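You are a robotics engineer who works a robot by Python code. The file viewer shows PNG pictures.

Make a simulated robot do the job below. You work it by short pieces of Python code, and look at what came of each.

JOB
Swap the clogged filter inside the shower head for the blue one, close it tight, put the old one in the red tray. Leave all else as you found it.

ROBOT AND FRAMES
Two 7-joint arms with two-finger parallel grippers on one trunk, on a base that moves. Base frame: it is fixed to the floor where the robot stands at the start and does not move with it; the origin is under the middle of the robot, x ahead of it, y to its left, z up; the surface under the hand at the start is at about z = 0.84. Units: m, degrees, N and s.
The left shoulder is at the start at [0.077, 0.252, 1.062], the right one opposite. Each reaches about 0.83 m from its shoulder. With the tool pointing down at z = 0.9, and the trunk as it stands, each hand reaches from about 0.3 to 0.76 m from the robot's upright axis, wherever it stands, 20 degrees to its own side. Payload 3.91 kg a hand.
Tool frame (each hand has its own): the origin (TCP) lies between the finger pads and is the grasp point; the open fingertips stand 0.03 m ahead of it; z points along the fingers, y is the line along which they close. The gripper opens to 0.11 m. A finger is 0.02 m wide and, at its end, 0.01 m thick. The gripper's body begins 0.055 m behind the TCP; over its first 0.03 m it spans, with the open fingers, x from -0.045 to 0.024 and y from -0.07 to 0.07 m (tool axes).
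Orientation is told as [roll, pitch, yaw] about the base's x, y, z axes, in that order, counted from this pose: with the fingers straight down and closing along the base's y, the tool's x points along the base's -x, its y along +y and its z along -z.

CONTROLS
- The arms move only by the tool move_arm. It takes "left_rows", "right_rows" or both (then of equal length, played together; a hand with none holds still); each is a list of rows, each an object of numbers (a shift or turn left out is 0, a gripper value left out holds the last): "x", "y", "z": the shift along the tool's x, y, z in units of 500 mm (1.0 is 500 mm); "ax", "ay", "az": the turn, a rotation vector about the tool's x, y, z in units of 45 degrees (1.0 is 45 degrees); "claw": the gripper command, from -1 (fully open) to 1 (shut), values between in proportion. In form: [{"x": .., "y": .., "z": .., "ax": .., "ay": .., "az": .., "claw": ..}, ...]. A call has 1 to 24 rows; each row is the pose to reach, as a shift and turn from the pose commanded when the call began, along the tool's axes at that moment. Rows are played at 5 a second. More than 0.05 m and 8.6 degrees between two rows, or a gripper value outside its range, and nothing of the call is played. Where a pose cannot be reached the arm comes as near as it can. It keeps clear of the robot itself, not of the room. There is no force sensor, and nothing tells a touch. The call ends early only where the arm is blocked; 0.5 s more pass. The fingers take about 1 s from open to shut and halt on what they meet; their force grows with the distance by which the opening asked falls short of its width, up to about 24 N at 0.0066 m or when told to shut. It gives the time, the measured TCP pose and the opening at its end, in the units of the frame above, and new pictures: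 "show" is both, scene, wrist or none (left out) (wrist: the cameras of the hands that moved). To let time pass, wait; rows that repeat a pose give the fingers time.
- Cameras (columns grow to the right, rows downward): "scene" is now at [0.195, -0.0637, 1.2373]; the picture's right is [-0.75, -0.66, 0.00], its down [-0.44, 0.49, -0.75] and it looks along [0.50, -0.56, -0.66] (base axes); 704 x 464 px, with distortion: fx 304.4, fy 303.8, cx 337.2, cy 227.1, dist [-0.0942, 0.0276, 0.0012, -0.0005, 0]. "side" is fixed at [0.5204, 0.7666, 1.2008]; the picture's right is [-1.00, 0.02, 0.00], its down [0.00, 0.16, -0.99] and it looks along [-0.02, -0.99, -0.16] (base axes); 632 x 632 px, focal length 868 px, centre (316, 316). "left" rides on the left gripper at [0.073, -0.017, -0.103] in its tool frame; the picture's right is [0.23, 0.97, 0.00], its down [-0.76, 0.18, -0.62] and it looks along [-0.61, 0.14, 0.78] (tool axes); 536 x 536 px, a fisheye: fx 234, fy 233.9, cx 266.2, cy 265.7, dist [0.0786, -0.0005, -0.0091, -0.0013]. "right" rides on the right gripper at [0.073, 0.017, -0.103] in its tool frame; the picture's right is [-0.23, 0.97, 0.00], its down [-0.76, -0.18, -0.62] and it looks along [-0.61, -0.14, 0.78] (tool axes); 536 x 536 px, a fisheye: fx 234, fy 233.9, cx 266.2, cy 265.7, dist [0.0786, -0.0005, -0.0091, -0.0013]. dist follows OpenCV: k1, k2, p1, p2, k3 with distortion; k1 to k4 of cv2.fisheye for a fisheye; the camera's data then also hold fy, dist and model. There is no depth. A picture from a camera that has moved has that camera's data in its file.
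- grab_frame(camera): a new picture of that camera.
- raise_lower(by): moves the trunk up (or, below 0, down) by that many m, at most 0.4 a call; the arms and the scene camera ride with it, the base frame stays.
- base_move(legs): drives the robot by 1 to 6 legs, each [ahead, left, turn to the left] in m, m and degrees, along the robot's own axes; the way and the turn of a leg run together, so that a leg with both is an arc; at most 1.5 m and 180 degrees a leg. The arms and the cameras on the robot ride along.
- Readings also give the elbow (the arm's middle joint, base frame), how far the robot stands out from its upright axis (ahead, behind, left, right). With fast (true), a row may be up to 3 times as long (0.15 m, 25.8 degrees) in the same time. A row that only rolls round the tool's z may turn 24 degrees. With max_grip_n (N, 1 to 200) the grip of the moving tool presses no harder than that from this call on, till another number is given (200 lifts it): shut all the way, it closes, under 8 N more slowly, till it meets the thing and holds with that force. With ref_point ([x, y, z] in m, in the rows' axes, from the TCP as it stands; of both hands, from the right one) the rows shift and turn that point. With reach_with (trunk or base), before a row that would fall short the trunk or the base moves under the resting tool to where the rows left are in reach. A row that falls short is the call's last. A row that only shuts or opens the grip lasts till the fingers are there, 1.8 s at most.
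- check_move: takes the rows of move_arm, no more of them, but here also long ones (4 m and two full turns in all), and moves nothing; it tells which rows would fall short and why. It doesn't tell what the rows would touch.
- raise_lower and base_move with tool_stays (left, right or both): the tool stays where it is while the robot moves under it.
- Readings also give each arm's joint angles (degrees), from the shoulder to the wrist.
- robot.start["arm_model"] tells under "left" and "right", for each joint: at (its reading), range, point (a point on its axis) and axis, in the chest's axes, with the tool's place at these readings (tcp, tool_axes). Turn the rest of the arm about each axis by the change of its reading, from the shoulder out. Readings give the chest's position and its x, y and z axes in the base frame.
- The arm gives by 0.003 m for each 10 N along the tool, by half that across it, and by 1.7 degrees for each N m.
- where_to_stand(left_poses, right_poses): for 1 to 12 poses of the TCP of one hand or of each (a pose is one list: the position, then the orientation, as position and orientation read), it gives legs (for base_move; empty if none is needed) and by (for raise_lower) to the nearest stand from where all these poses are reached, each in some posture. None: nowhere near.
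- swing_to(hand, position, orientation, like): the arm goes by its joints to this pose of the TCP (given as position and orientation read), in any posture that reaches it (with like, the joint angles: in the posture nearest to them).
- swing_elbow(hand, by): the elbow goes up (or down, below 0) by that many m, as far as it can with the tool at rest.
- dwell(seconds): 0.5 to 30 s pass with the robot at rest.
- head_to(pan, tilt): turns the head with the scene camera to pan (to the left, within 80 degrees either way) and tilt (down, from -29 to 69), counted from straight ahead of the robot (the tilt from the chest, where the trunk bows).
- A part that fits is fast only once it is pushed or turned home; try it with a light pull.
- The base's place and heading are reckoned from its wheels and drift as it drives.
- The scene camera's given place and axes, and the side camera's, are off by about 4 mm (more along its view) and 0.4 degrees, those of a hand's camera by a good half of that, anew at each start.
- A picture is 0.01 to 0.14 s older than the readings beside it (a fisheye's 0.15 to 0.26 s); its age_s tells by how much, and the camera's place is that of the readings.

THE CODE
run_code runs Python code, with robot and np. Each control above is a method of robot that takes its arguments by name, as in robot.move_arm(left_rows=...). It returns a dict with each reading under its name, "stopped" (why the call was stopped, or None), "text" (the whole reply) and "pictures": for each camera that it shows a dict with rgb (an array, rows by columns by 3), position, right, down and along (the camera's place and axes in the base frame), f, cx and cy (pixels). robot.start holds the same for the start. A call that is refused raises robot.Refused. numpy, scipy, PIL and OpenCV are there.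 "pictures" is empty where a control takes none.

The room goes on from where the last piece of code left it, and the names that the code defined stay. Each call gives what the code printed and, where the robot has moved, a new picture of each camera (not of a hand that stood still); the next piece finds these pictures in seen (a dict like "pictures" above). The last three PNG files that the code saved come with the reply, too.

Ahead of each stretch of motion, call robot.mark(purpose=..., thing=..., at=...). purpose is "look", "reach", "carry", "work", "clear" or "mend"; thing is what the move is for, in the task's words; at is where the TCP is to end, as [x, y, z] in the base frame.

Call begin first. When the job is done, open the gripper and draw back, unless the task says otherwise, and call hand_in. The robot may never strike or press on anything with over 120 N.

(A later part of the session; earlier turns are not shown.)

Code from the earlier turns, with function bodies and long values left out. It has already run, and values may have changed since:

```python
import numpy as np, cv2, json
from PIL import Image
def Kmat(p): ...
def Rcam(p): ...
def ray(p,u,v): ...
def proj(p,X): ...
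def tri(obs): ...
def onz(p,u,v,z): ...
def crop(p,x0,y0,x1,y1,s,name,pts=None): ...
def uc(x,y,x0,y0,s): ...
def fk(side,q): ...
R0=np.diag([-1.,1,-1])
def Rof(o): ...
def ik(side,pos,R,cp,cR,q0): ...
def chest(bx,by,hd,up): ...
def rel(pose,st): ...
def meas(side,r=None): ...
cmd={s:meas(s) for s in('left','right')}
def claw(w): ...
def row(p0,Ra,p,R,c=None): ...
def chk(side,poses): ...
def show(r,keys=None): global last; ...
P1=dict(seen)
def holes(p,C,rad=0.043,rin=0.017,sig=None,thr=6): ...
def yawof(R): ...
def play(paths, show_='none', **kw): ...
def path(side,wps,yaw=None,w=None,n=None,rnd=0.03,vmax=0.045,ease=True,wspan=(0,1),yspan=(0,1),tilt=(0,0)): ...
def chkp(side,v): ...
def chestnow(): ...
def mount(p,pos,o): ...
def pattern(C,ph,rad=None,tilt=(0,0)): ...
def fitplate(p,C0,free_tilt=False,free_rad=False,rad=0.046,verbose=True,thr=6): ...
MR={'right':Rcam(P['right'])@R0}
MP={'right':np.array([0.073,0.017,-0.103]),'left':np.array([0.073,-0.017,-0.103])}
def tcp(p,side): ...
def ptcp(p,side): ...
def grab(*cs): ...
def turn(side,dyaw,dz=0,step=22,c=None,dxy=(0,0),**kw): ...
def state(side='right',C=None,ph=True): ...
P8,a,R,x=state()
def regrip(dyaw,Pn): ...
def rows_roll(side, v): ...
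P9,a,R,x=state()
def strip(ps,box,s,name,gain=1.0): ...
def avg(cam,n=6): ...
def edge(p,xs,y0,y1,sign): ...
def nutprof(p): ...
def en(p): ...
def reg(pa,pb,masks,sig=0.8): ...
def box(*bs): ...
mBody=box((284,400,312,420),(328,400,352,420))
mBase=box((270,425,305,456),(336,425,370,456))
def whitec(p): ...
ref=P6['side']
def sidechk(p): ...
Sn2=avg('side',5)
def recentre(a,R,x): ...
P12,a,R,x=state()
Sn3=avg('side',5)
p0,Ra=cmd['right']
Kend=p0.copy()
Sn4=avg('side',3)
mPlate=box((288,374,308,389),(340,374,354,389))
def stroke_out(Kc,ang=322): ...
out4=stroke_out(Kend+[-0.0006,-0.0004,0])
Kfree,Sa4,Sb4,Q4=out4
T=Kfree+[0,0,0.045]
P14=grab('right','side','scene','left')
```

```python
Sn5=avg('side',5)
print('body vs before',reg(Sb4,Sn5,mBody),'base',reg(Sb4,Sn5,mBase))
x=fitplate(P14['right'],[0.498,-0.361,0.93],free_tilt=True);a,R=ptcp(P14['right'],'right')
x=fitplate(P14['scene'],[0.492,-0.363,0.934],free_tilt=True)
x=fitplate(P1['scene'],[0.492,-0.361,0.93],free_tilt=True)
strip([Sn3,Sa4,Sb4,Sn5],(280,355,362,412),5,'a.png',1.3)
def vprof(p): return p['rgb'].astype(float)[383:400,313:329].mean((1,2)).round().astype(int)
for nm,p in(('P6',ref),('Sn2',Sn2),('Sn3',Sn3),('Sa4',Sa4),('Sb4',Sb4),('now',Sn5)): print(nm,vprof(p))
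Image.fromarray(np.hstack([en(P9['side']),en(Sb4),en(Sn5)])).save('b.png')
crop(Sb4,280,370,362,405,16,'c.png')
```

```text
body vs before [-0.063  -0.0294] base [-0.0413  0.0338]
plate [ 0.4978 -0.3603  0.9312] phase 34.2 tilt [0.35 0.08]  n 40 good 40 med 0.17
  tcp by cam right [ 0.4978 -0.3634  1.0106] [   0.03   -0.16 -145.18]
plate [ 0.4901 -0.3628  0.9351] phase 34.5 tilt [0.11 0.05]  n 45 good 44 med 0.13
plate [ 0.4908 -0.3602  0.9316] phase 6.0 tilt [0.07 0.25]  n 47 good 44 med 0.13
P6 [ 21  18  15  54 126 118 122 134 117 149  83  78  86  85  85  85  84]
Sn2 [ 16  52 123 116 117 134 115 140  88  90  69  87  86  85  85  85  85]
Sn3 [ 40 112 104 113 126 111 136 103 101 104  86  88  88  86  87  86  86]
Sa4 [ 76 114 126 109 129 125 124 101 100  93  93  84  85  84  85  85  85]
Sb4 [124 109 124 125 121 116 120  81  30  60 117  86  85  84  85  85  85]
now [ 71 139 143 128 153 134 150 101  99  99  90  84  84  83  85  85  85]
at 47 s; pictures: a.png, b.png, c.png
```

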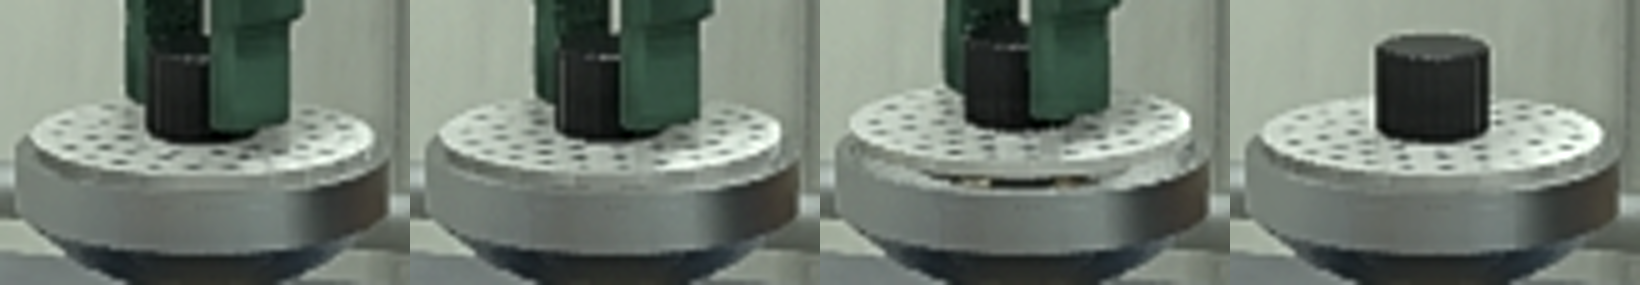

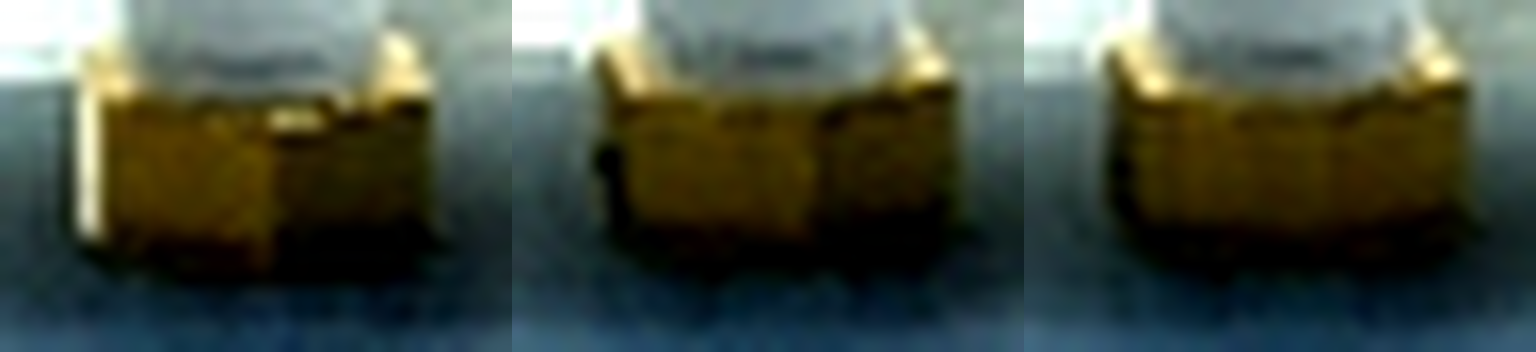

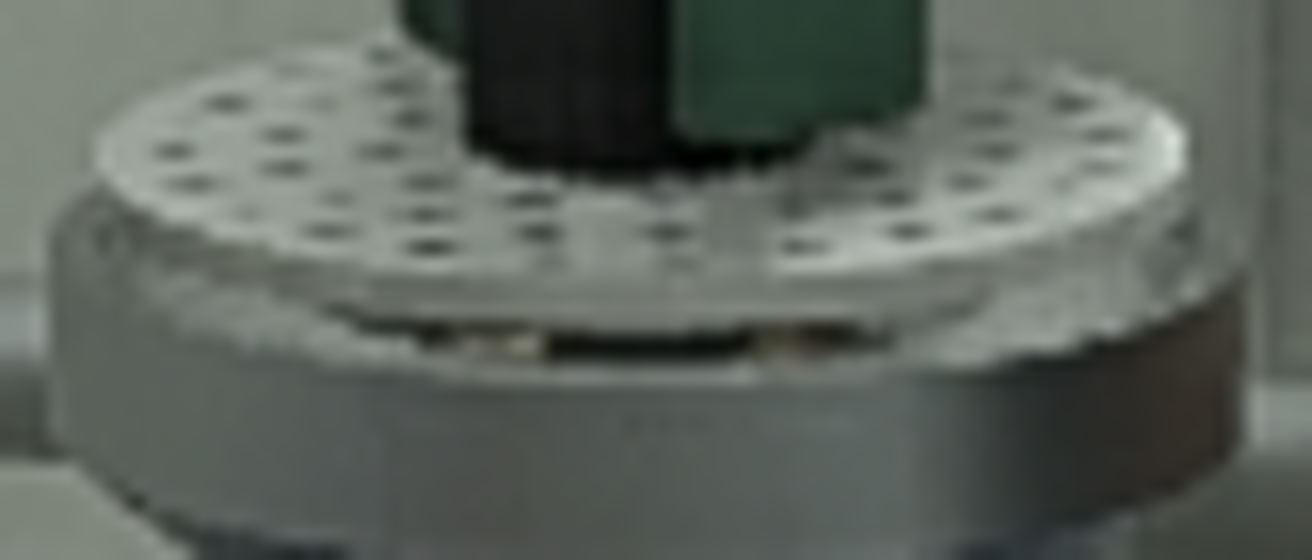

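```python
theta=1288.3
T=np.array([0.4975,-0.3622,0.9645])
robot.mark(purpose='mend',thing='shower head face plate knob',at=list(T))
v=path('right',[T],yaw=125,w=0.040,wspan=(0,0.05))
r=play({'right':v})
P15,a,R,x=state();d=recentre(a,R,x);print('recentre',d*1000)
crop(P15['right'],160,130,380,330,4,'a.png')
crop(P15['side'],260,340,380,460,8,'b.png')
```

```text
stopped None clock 49.7
left [0.5805, -0.0802, 1.0338] [0.1, 0.0, -30.0] 0.04 [142.1, 50.1, -89.3, 99.9, -74.5, 103.3, -140.3]
right [0.4959, -0.3625, 0.9637] [0.1, -0.2, 125.1] 0.04 [130.7, 14.5, -85.6, 88.0, 98.2, -96.7, -68.7]
base [0.0113, -0.1836, -17.9] chest [0.0729, -0.2033, 1.0733]
  cmd right [ 0.4975 -0.3622  0.9645] [  0.   0. 125.] err mm [-1.6 -0.3 -0.8]
  tcp by cam right [ 0.4966 -0.3625  0.9649] [  0.02  -0.19 125.12]
plate [ 0.4991 -0.3626  0.9293] phase 32.9 tilt   n 31 good 31 med 0.23
  plate in tool mm [ 1.7 -2.  35.6] phase-yaw 27.8
recentre [0.2691 1.5192 0.0032]
at 50 s; pictures: scene, right, side, a.png, b.png
```

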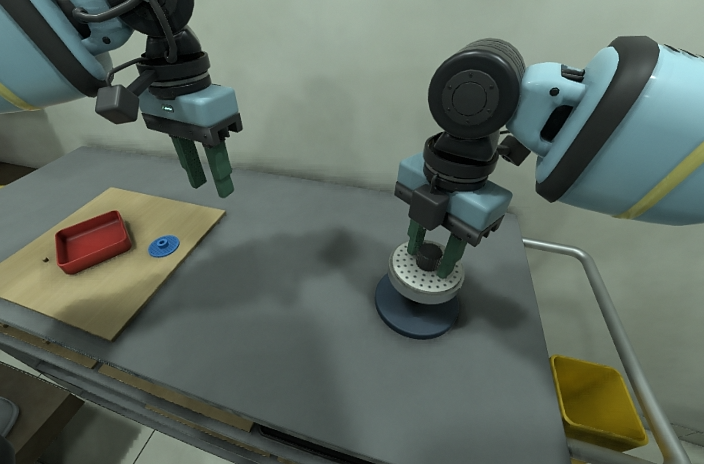

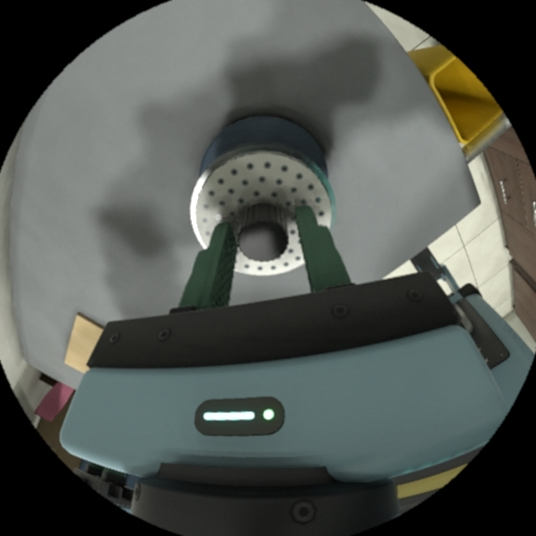

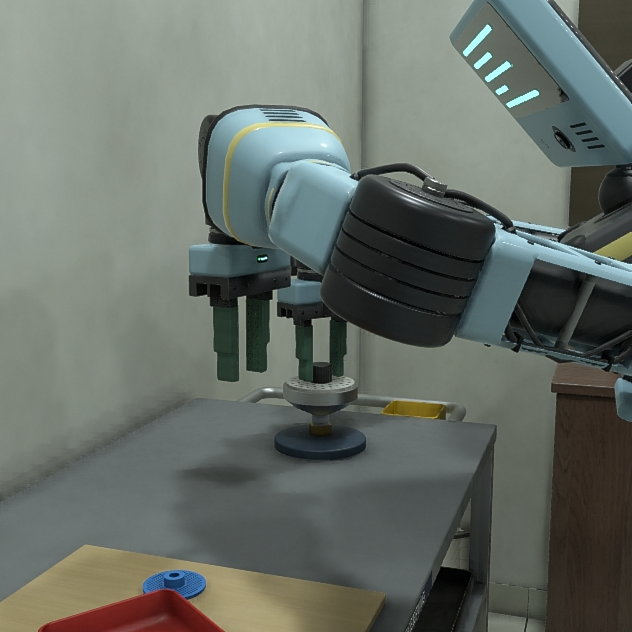

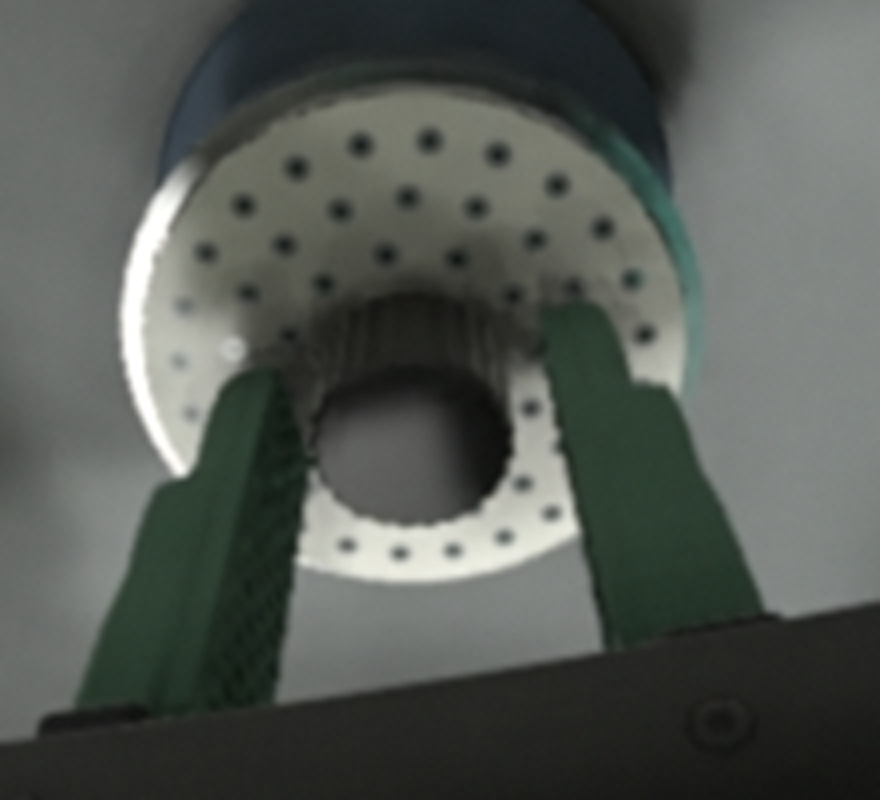

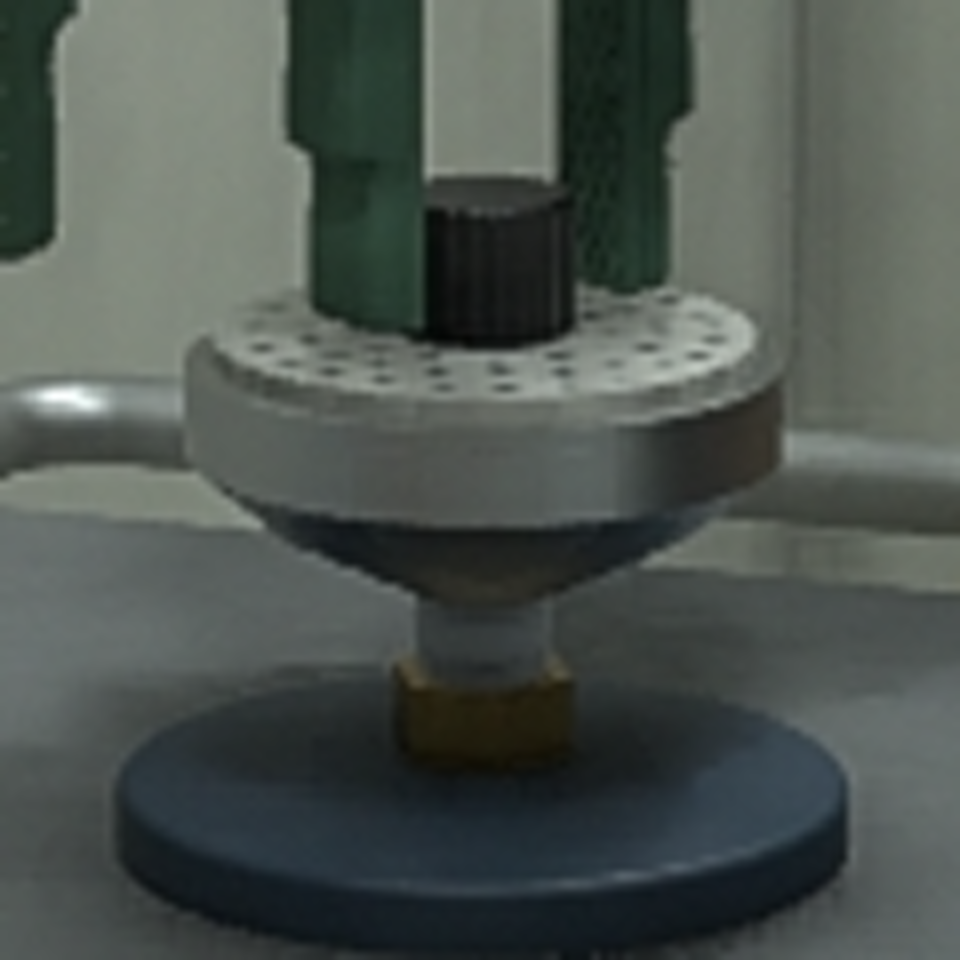

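```python
Kc=cmd['right'][0]+[0.0007,0.0013,0];Ra=cmd['right'][1]
robot.mark(purpose='mend',thing='shower head face plate',at=list(Kc+[0,0,0.005]))
r=play({'right':[(Kc,Ra,claw(0.036)),(Kc,Ra,1.0)]})
P16,a,R,x=state();Kgrip=Kc.copy()
r=play({'right':turn('right',30,dz=0.005,step=8)})
P17,a,R,x=state()
print('body',reg(P16['side'],P17['side'],mBody))
strip([P16['side'],P17['side']],(275,345,367,425),8,'b.png',1.3)
```

```text
stopped None clock 50.4
left [0.5805, -0.0801, 1.0337] [0.1, 0.0, -30.0] 0.04 [142.1, 50.1, -89.3, 99.9, -74.5, 103.3, -140.3]
right [0.4981, -0.3631, 0.9641] [0.1, -0.2, 125.1] 0.0287 [130.7, 14.3, -85.6, 87.6, 98.2, -96.7, -68.8]
base [0.0113, -0.1836, -17.9] chest [0.0729, -0.2033, 1.0733]
  cmd right [ 0.4982 -0.3609  0.9645] [  0.   0. 125.] err mm [-0.1 -2.2 -0.4]
  tcp by cam right [ 0.4974 -0.3631  0.9646] [  0.04  -0.18 125.08]
plate [ 0.4991 -0.3639  0.9302] phase 34.3 tilt   n 28 good 27 med 0.23
  plate in tool mm [ 1.7 -0.9 34.4] phase-yaw 29.2
stopped None clock 52.2
left [0.5806, -0.0802, 1.0337] [0.1, 0.0, -30.0] 0.04 [141.9, 50.1, -89.4, 100.0, -74.6, 103.2, -140.3]
right [0.4984, -0.3609, 0.9679] [0.0, 0.0, 155.1] 0.0287 [129.7, 14.0, -83.9, 87.4, 97.1, -98.3, -98.8]
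base [0.0114, -0.1836, -17.9] chest [0.0719, -0.2025, 1.0751]
  cmd right [ 0.4982 -0.3609  0.9695] [  0.   0. 155.] err mm [ 0.2  0.  -1.6]
  tcp by cam right [ 0.4981 -0.3623  0.9688] [  0.1   -0.01 155.21]
plate [ 0.4994 -0.3619  0.934 ] phase 54.8 tilt   n 28 good 27 med 0.24
  plate in tool mm [ 1.1 -1.  34.8] phase-yaw 19.6
body [-0.522  -0.0057]
at 52 s; pictures: scene, right, side, b.png
```

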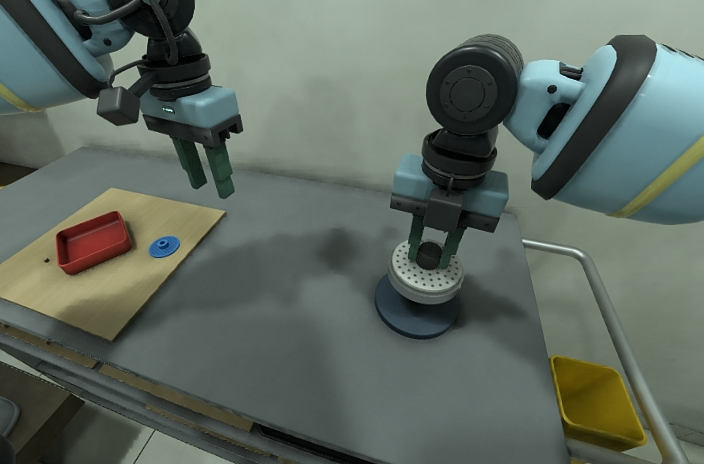

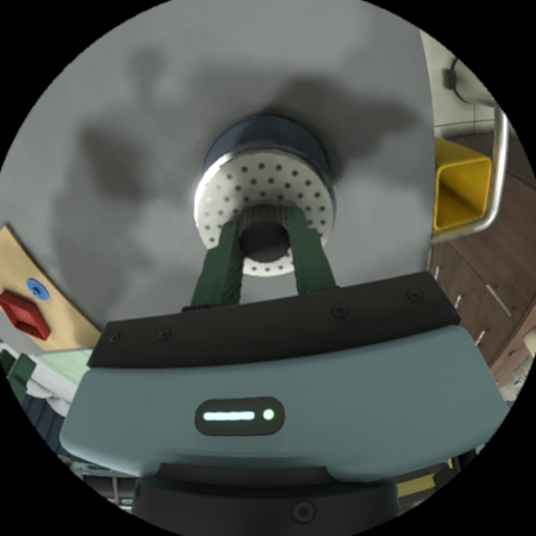

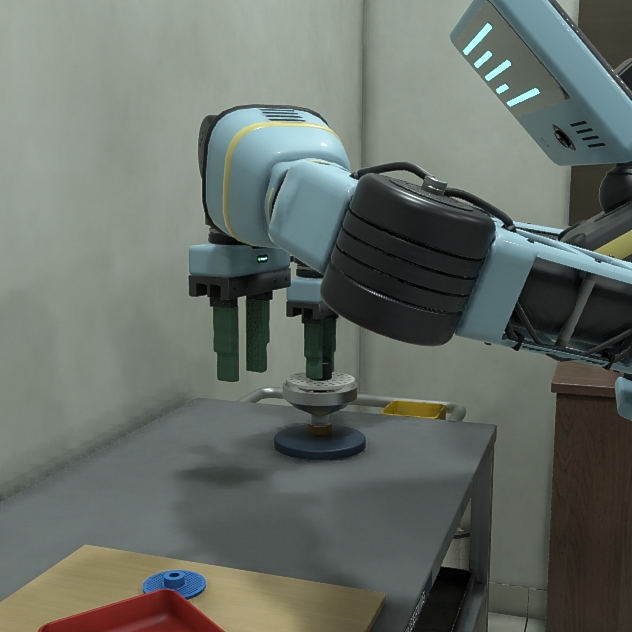

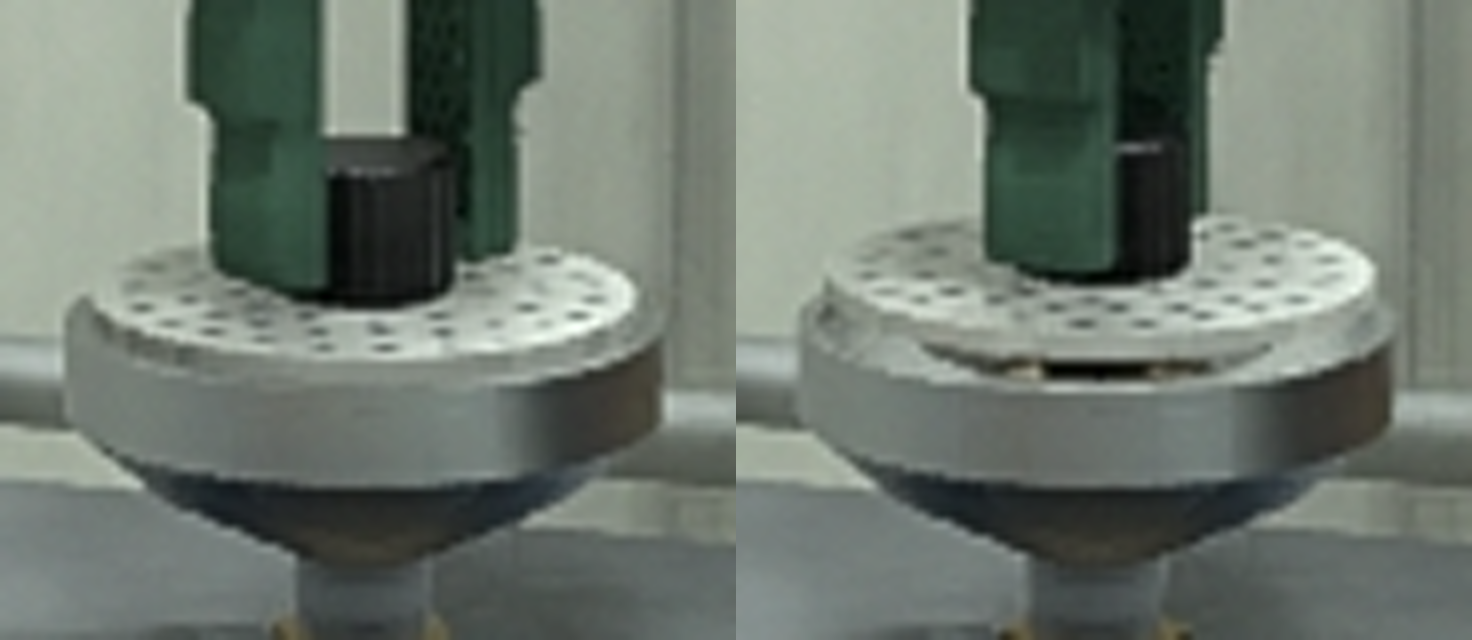

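```python
Rn=avg('right',4);Sn6=avg('side',6);Cn=avg('scene',4)
for p in(P8['right'],P12['right'],Q4['right'],P15['right'],P16['right'],Rn):
    a,R=tcp(p,'right');q=dict(p)
    # camera expressed with the tool level at the origin
    q['position']=R0@MP['right'];M=MR['right']@R0.T;q['right'],q['down'],q['along']=M
    x=fitplate(q,[-0.002,-0.001,-0.035],free_tilt=True)
x=fitplate(Cn,[0.491,-0.363,0.938],free_tilt=True)
crop(Sn6,278,360,362,410,16,'a.png')
crop(Cn,378,228,478,315,10,'b.png')
crop(avg('left',4),0,160,90,250,10,'c.png')
```

```text
plate [-0.0028 -0.0009 -0.0358] phase 50.8 tilt [-0.3   0.25]  n 33 good 32 med 0.18
plate [-0.0031 -0.001  -0.0356] phase 35.7 tilt [-0.32  0.27]  n 34 good 31 med 0.14
plate [-0.0033 -0.0009 -0.0351] phase 58.3 tilt [-0.4  -0.04]  n 32 good 31 med 0.19
plate [-0.0017 -0.002  -0.0356] phase 27.7 tilt [-0.4   0.24]  n 31 good 30 med 0.21
plate [-0.0017 -0.001  -0.0343] phase 29.1 tilt [-0.48  0.32]  n 28 good 28 med 0.19
plate [-0.0011 -0.001  -0.0348] phase 19.5 tilt [-0.41  0.31]  n 28 good 25 med 0.21
plate [ 0.4899 -0.3623  0.9392] phase 54.7 tilt [-0.1   0.13]  n 35 good 31 med 0.16
at 52 s; pictures: a.png, b.png, c.png
```

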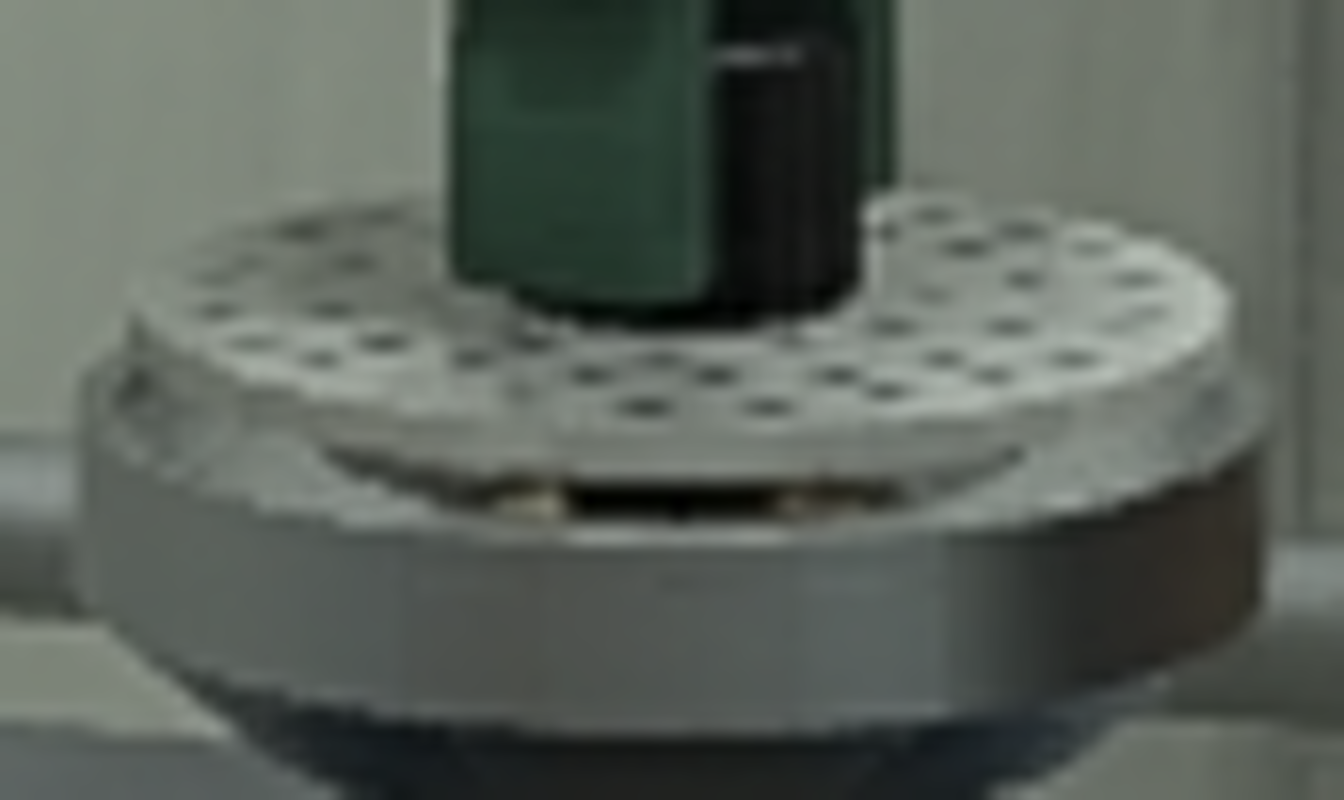

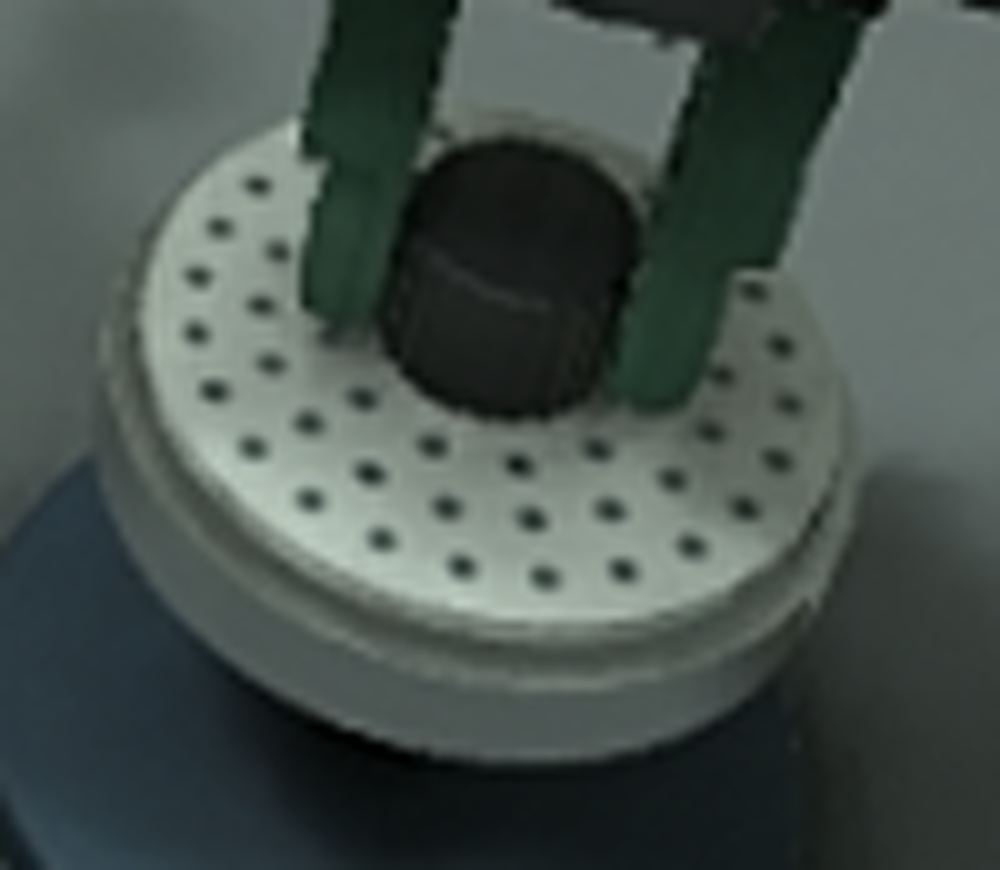

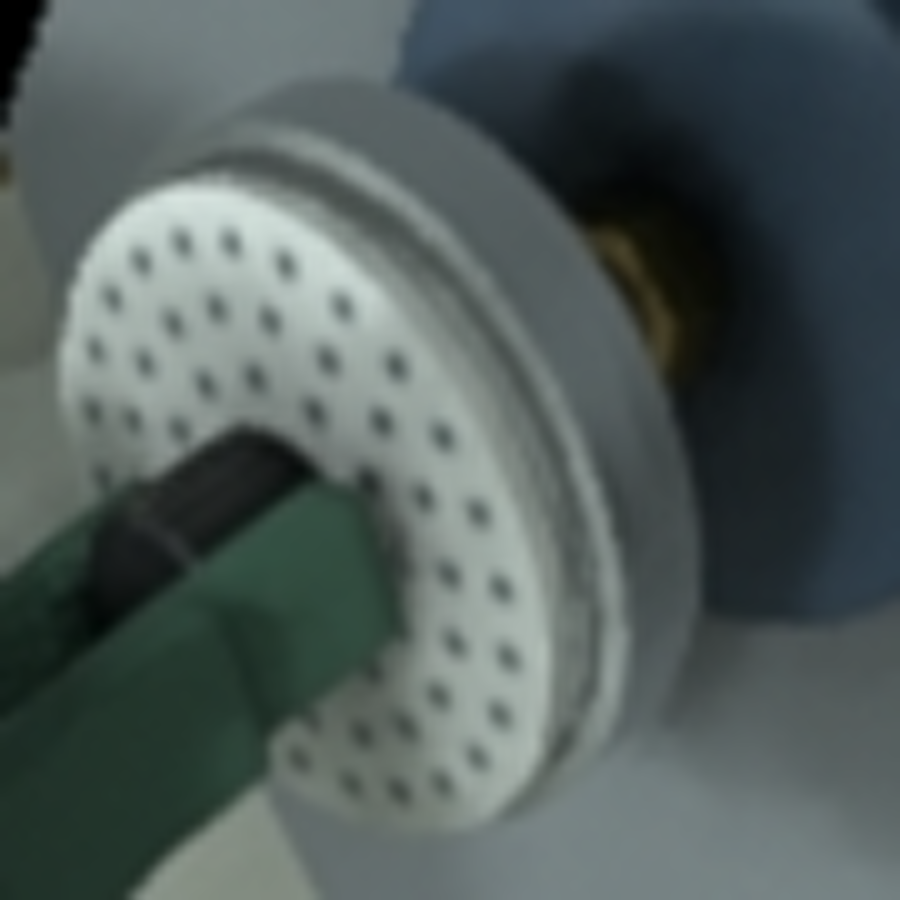

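```python
theta=1308.8
p0,Ra=cmd['right'];T=p0+[0.0005,-0.0003,0.005]
robot.mark(purpose='carry',thing='shower head face plate',at=list(T))
r=play({'right':path('right',[T],n=4,ease=False)})
P18,a,R,x=state()
print('body',reg(P17['side'],P18['side'],mBody))
crop(avg('side',4),278,355,362,410,16,'a.png')
```

```text
stopped None clock 53.9
left [0.5805, -0.0804, 1.0338] [0.1, 0.0, -30.0] 0.04 [141.9, 50.1, -89.4, 100.0, -74.6, 103.2, -140.3]
right [0.4991, -0.3605, 0.9741] [0.1, -0.1, 155.1] 0.0287 [130.1, 13.6, -83.6, 86.5, 97.5, -99.0, -99.0]
base [0.0113, -0.1836, -17.9] chest [0.0718, -0.2027, 1.0751]
  cmd right [ 0.4987 -0.3612  0.9745] [  0.   0. 155.] err mm [ 0.4  0.7 -0.4]
  tcp by cam right [ 0.4997 -0.3602  0.9742] [  0.21  -0.15 155.08]
plate [ 0.5009 -0.3599  0.9395] phase 54.7 tilt   n 29 good 25 med 0.22
  plate in tool mm [ 1.1 -1.  34.7] phase-yaw 19.6
body [-0.0611 -0.009 ]
at 54 s; pictures: scene, right, side, a.png
```

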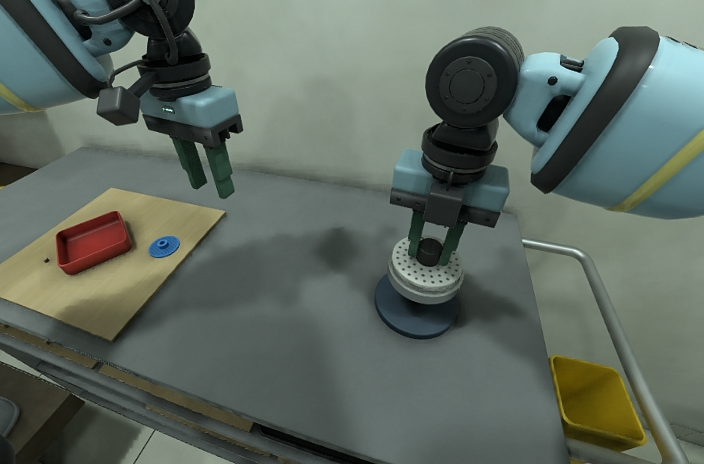

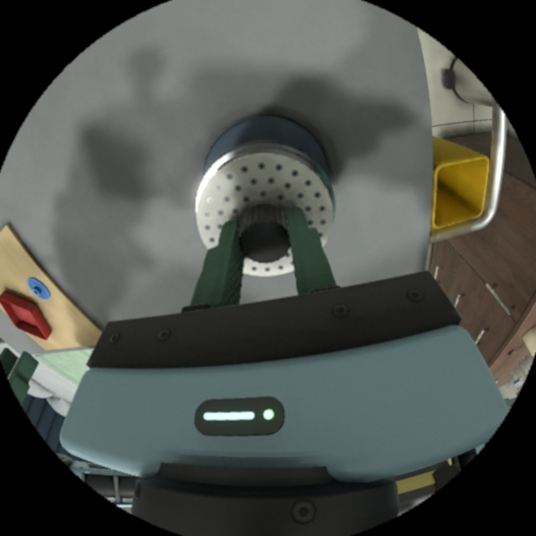

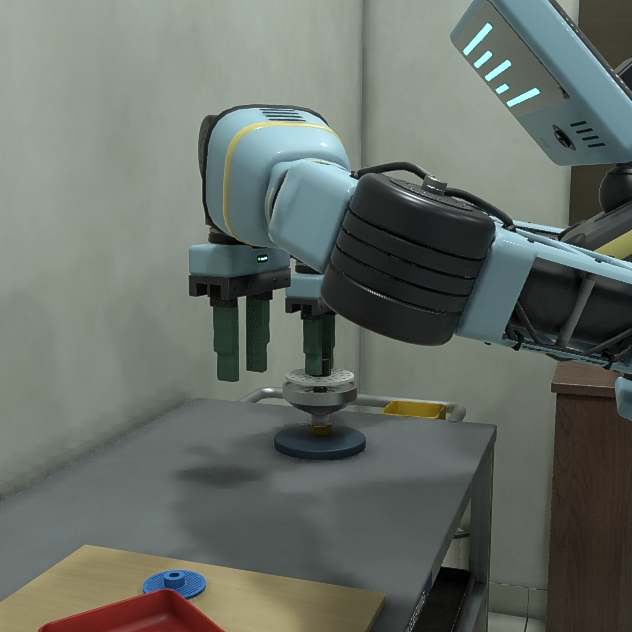

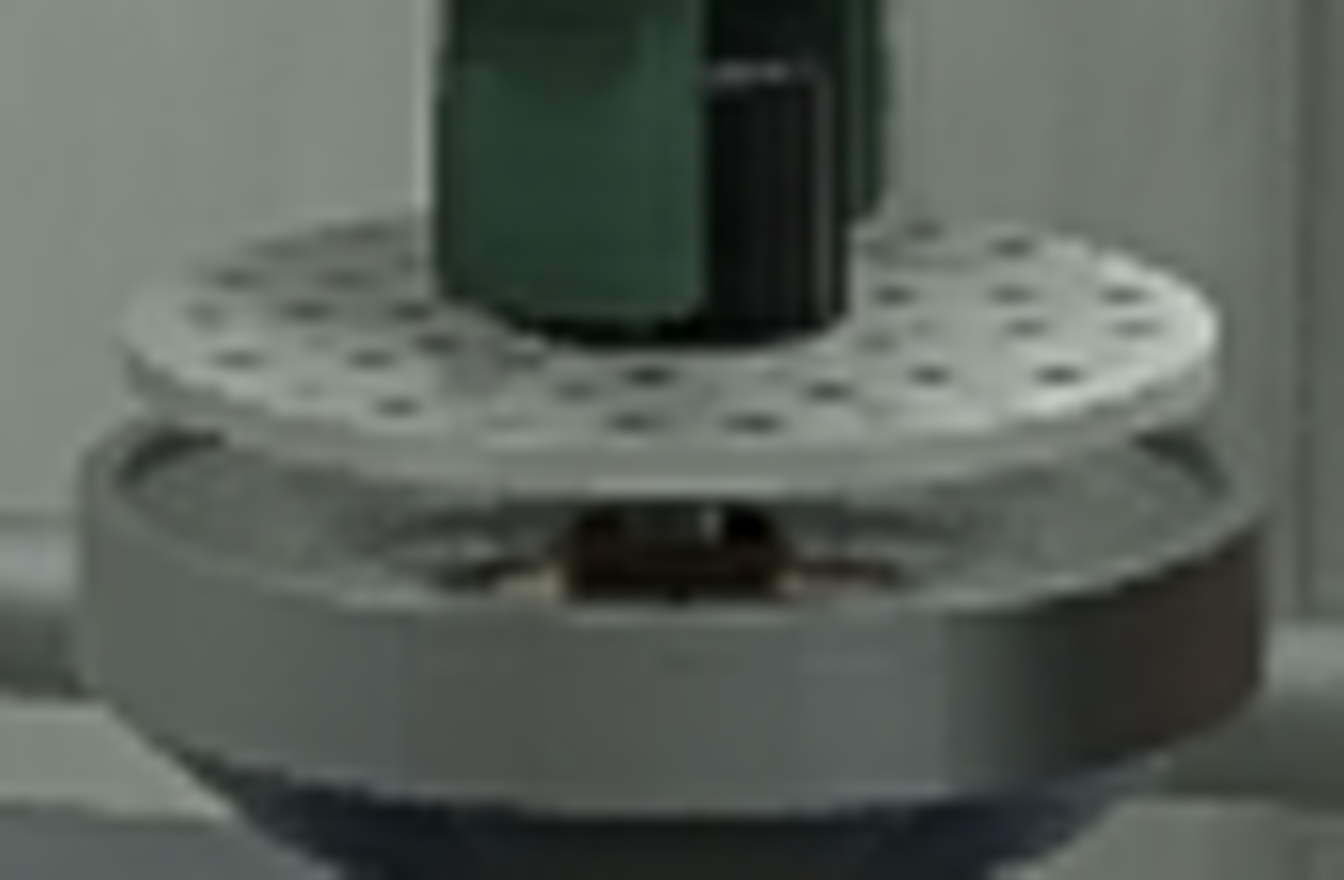

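```python
p0,Ra=cmd['right'];T=p0+[-0.0002,-0.0002,0.010]
robot.mark(purpose='carry',thing='shower head face plate',at=list(T))
r=play({'right':path('right',[T],n=6,ease=False)})
P19,a,R,x=state()
print('body',reg(P18['side'],P19['side'],mBody))
crop(avg('side',4),278,350,362,410,16,'a.png')
```

```text
stopped None clock 55.4
left [0.5805, -0.0801, 1.0339] [0.0, -0.2, -29.9] 0.04 [142.0, 50.1, -89.3, 100.0, -74.5, 103.3, -140.3]
right [0.4999, -0.3604, 0.9855] [0.0, -0.1, 155.1] 0.0287 [132.2, 13.5, -84.3, 86.0, 99.4, -98.8, -99.4]
base [0.0113, -0.1836, -17.9] chest [0.0702, -0.2025, 1.0738]
  cmd right [ 0.4985 -0.3614  0.9845] [  0.   0. 155.] err mm [1.4 1.  1. ]
  tcp by cam right [ 0.499  -0.3616  0.9848] [  0.09  -0.08 155.04]
plate [ 0.5003 -0.3611  0.9499] phase 54.7 tilt   n 28 good 27 med 0.24
  plate in tool mm [ 1.  -1.  34.8] phase-yaw 19.6
body [0.0318 0.0021]
at 55 s; pictures: scene, right, side, a.png
```

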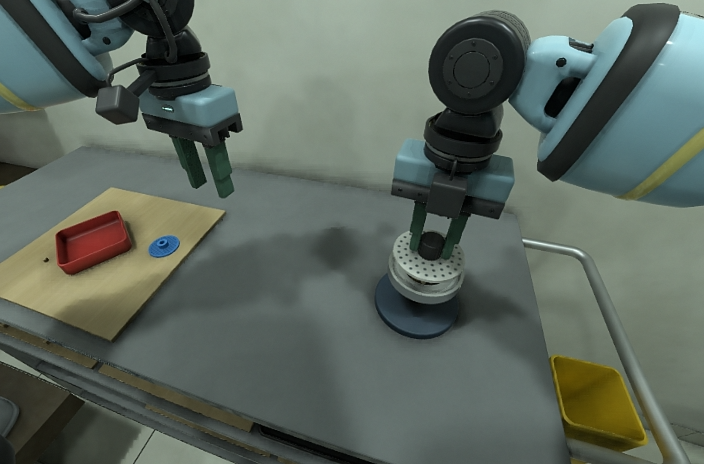

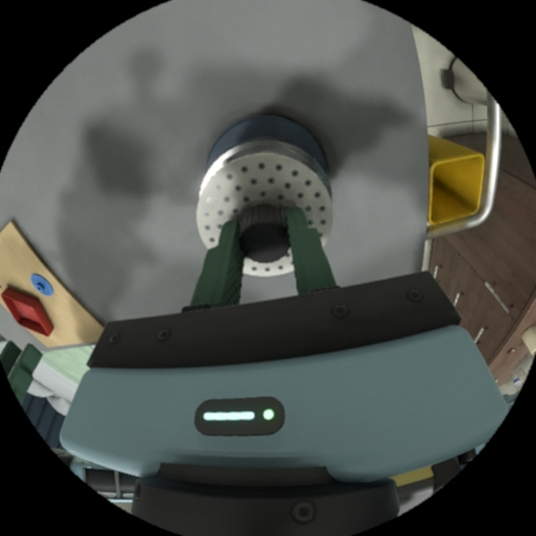

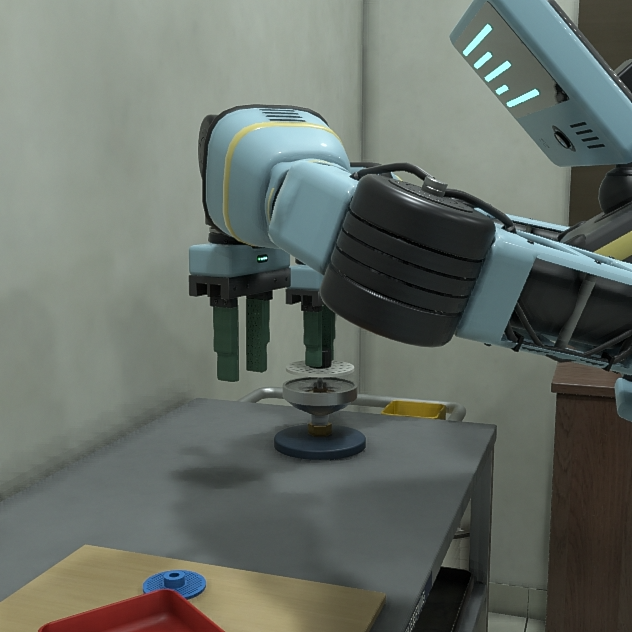

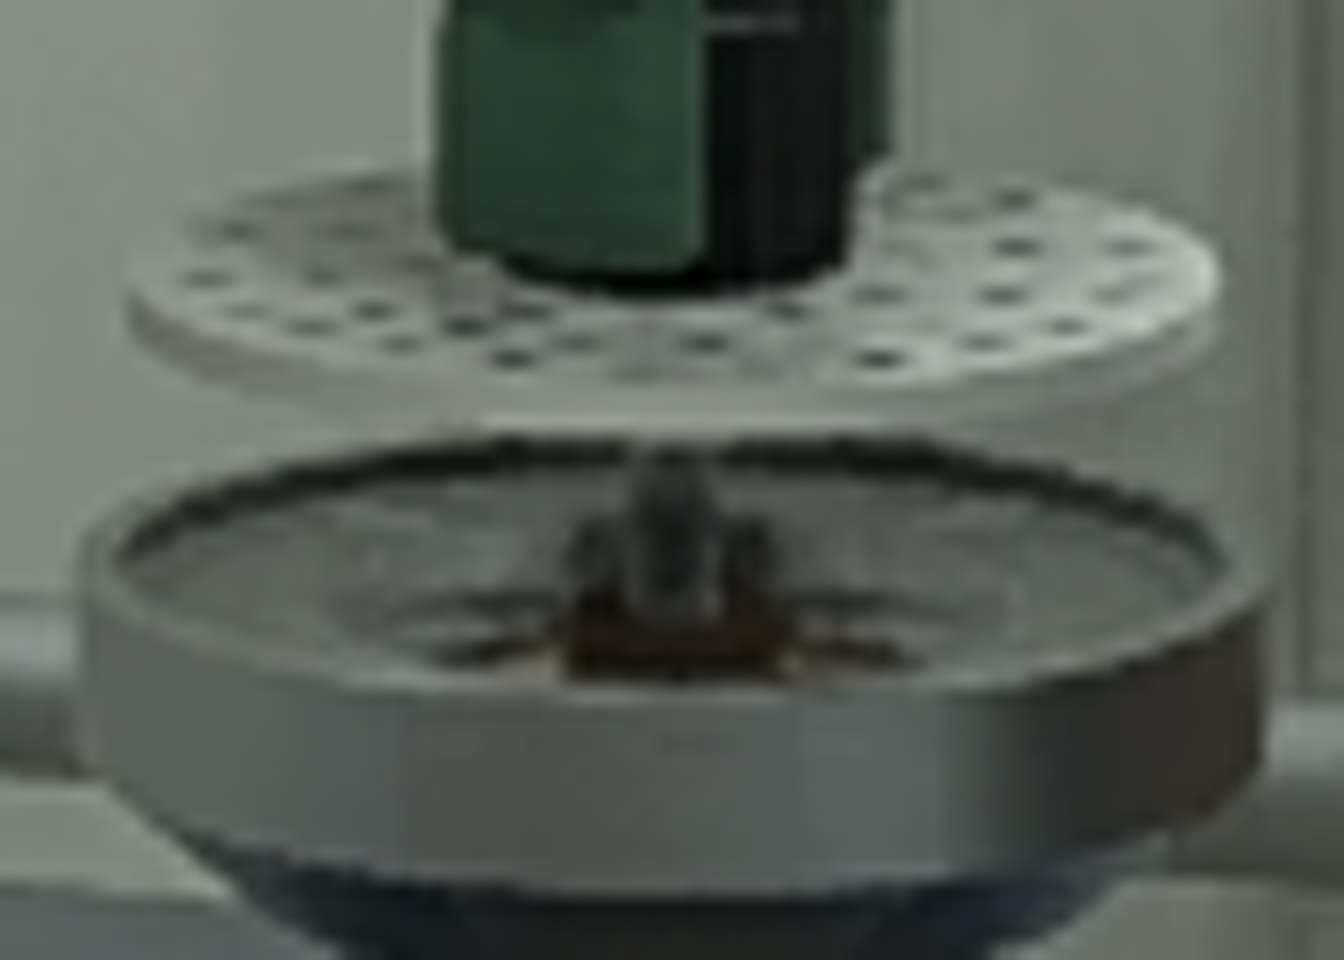

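```python
p0,Ra=cmd['right'];Kline=p0.copy();Rline=Ra.copy();T=p0+[0,0,0.02]
robot.mark(purpose='carry',thing='shower head face plate',at=list(T))
r=play({'right':path('right',[T],n=6,ease=True)})
P20,a,R,x=state()
print('body',reg(P18['side'],P20['side'],mBody))
S20=avg('side',4);C20=avg('scene',4);R20=avg('right',3)
crop(S20,278,335,362,410,14,'a.png')
crop(C20,378,205,478,315,9,'b.png')
```

```text
stopped None clock 57.1
left [0.5805, -0.0801, 1.0338] [0.0, -0.1, -29.9] 0.04 [142.0, 50.1, -89.3, 100.0, -74.5, 103.3, -140.3]
right [0.4988, -0.3611, 1.0052] [0.0, -0.1, 155.1] 0.0287 [133.7, 13.1, -82.9, 84.7, 100.6, -100.7, -99.8]
base [0.0113, -0.1836, -17.9] chest [0.0701, -0.2024, 1.0738]
  cmd right [ 0.4985 -0.3614  1.0045] [  0.   0. 155.] err mm [0.3 0.3 0.7]
  tcp by cam right [ 0.4975 -0.3613  1.0051] [  0.1   -0.18 155.17]
plate [ 0.4988 -0.3609  0.9703] phase 54.8 tilt   n 29 good 27 med 0.25
  plate in tool mm [ 1.1 -1.  34.8] phase-yaw 19.7
body [ 0.0061 -0.0095]
at 57 s; pictures: scene, right, side, a.png, b.png
```

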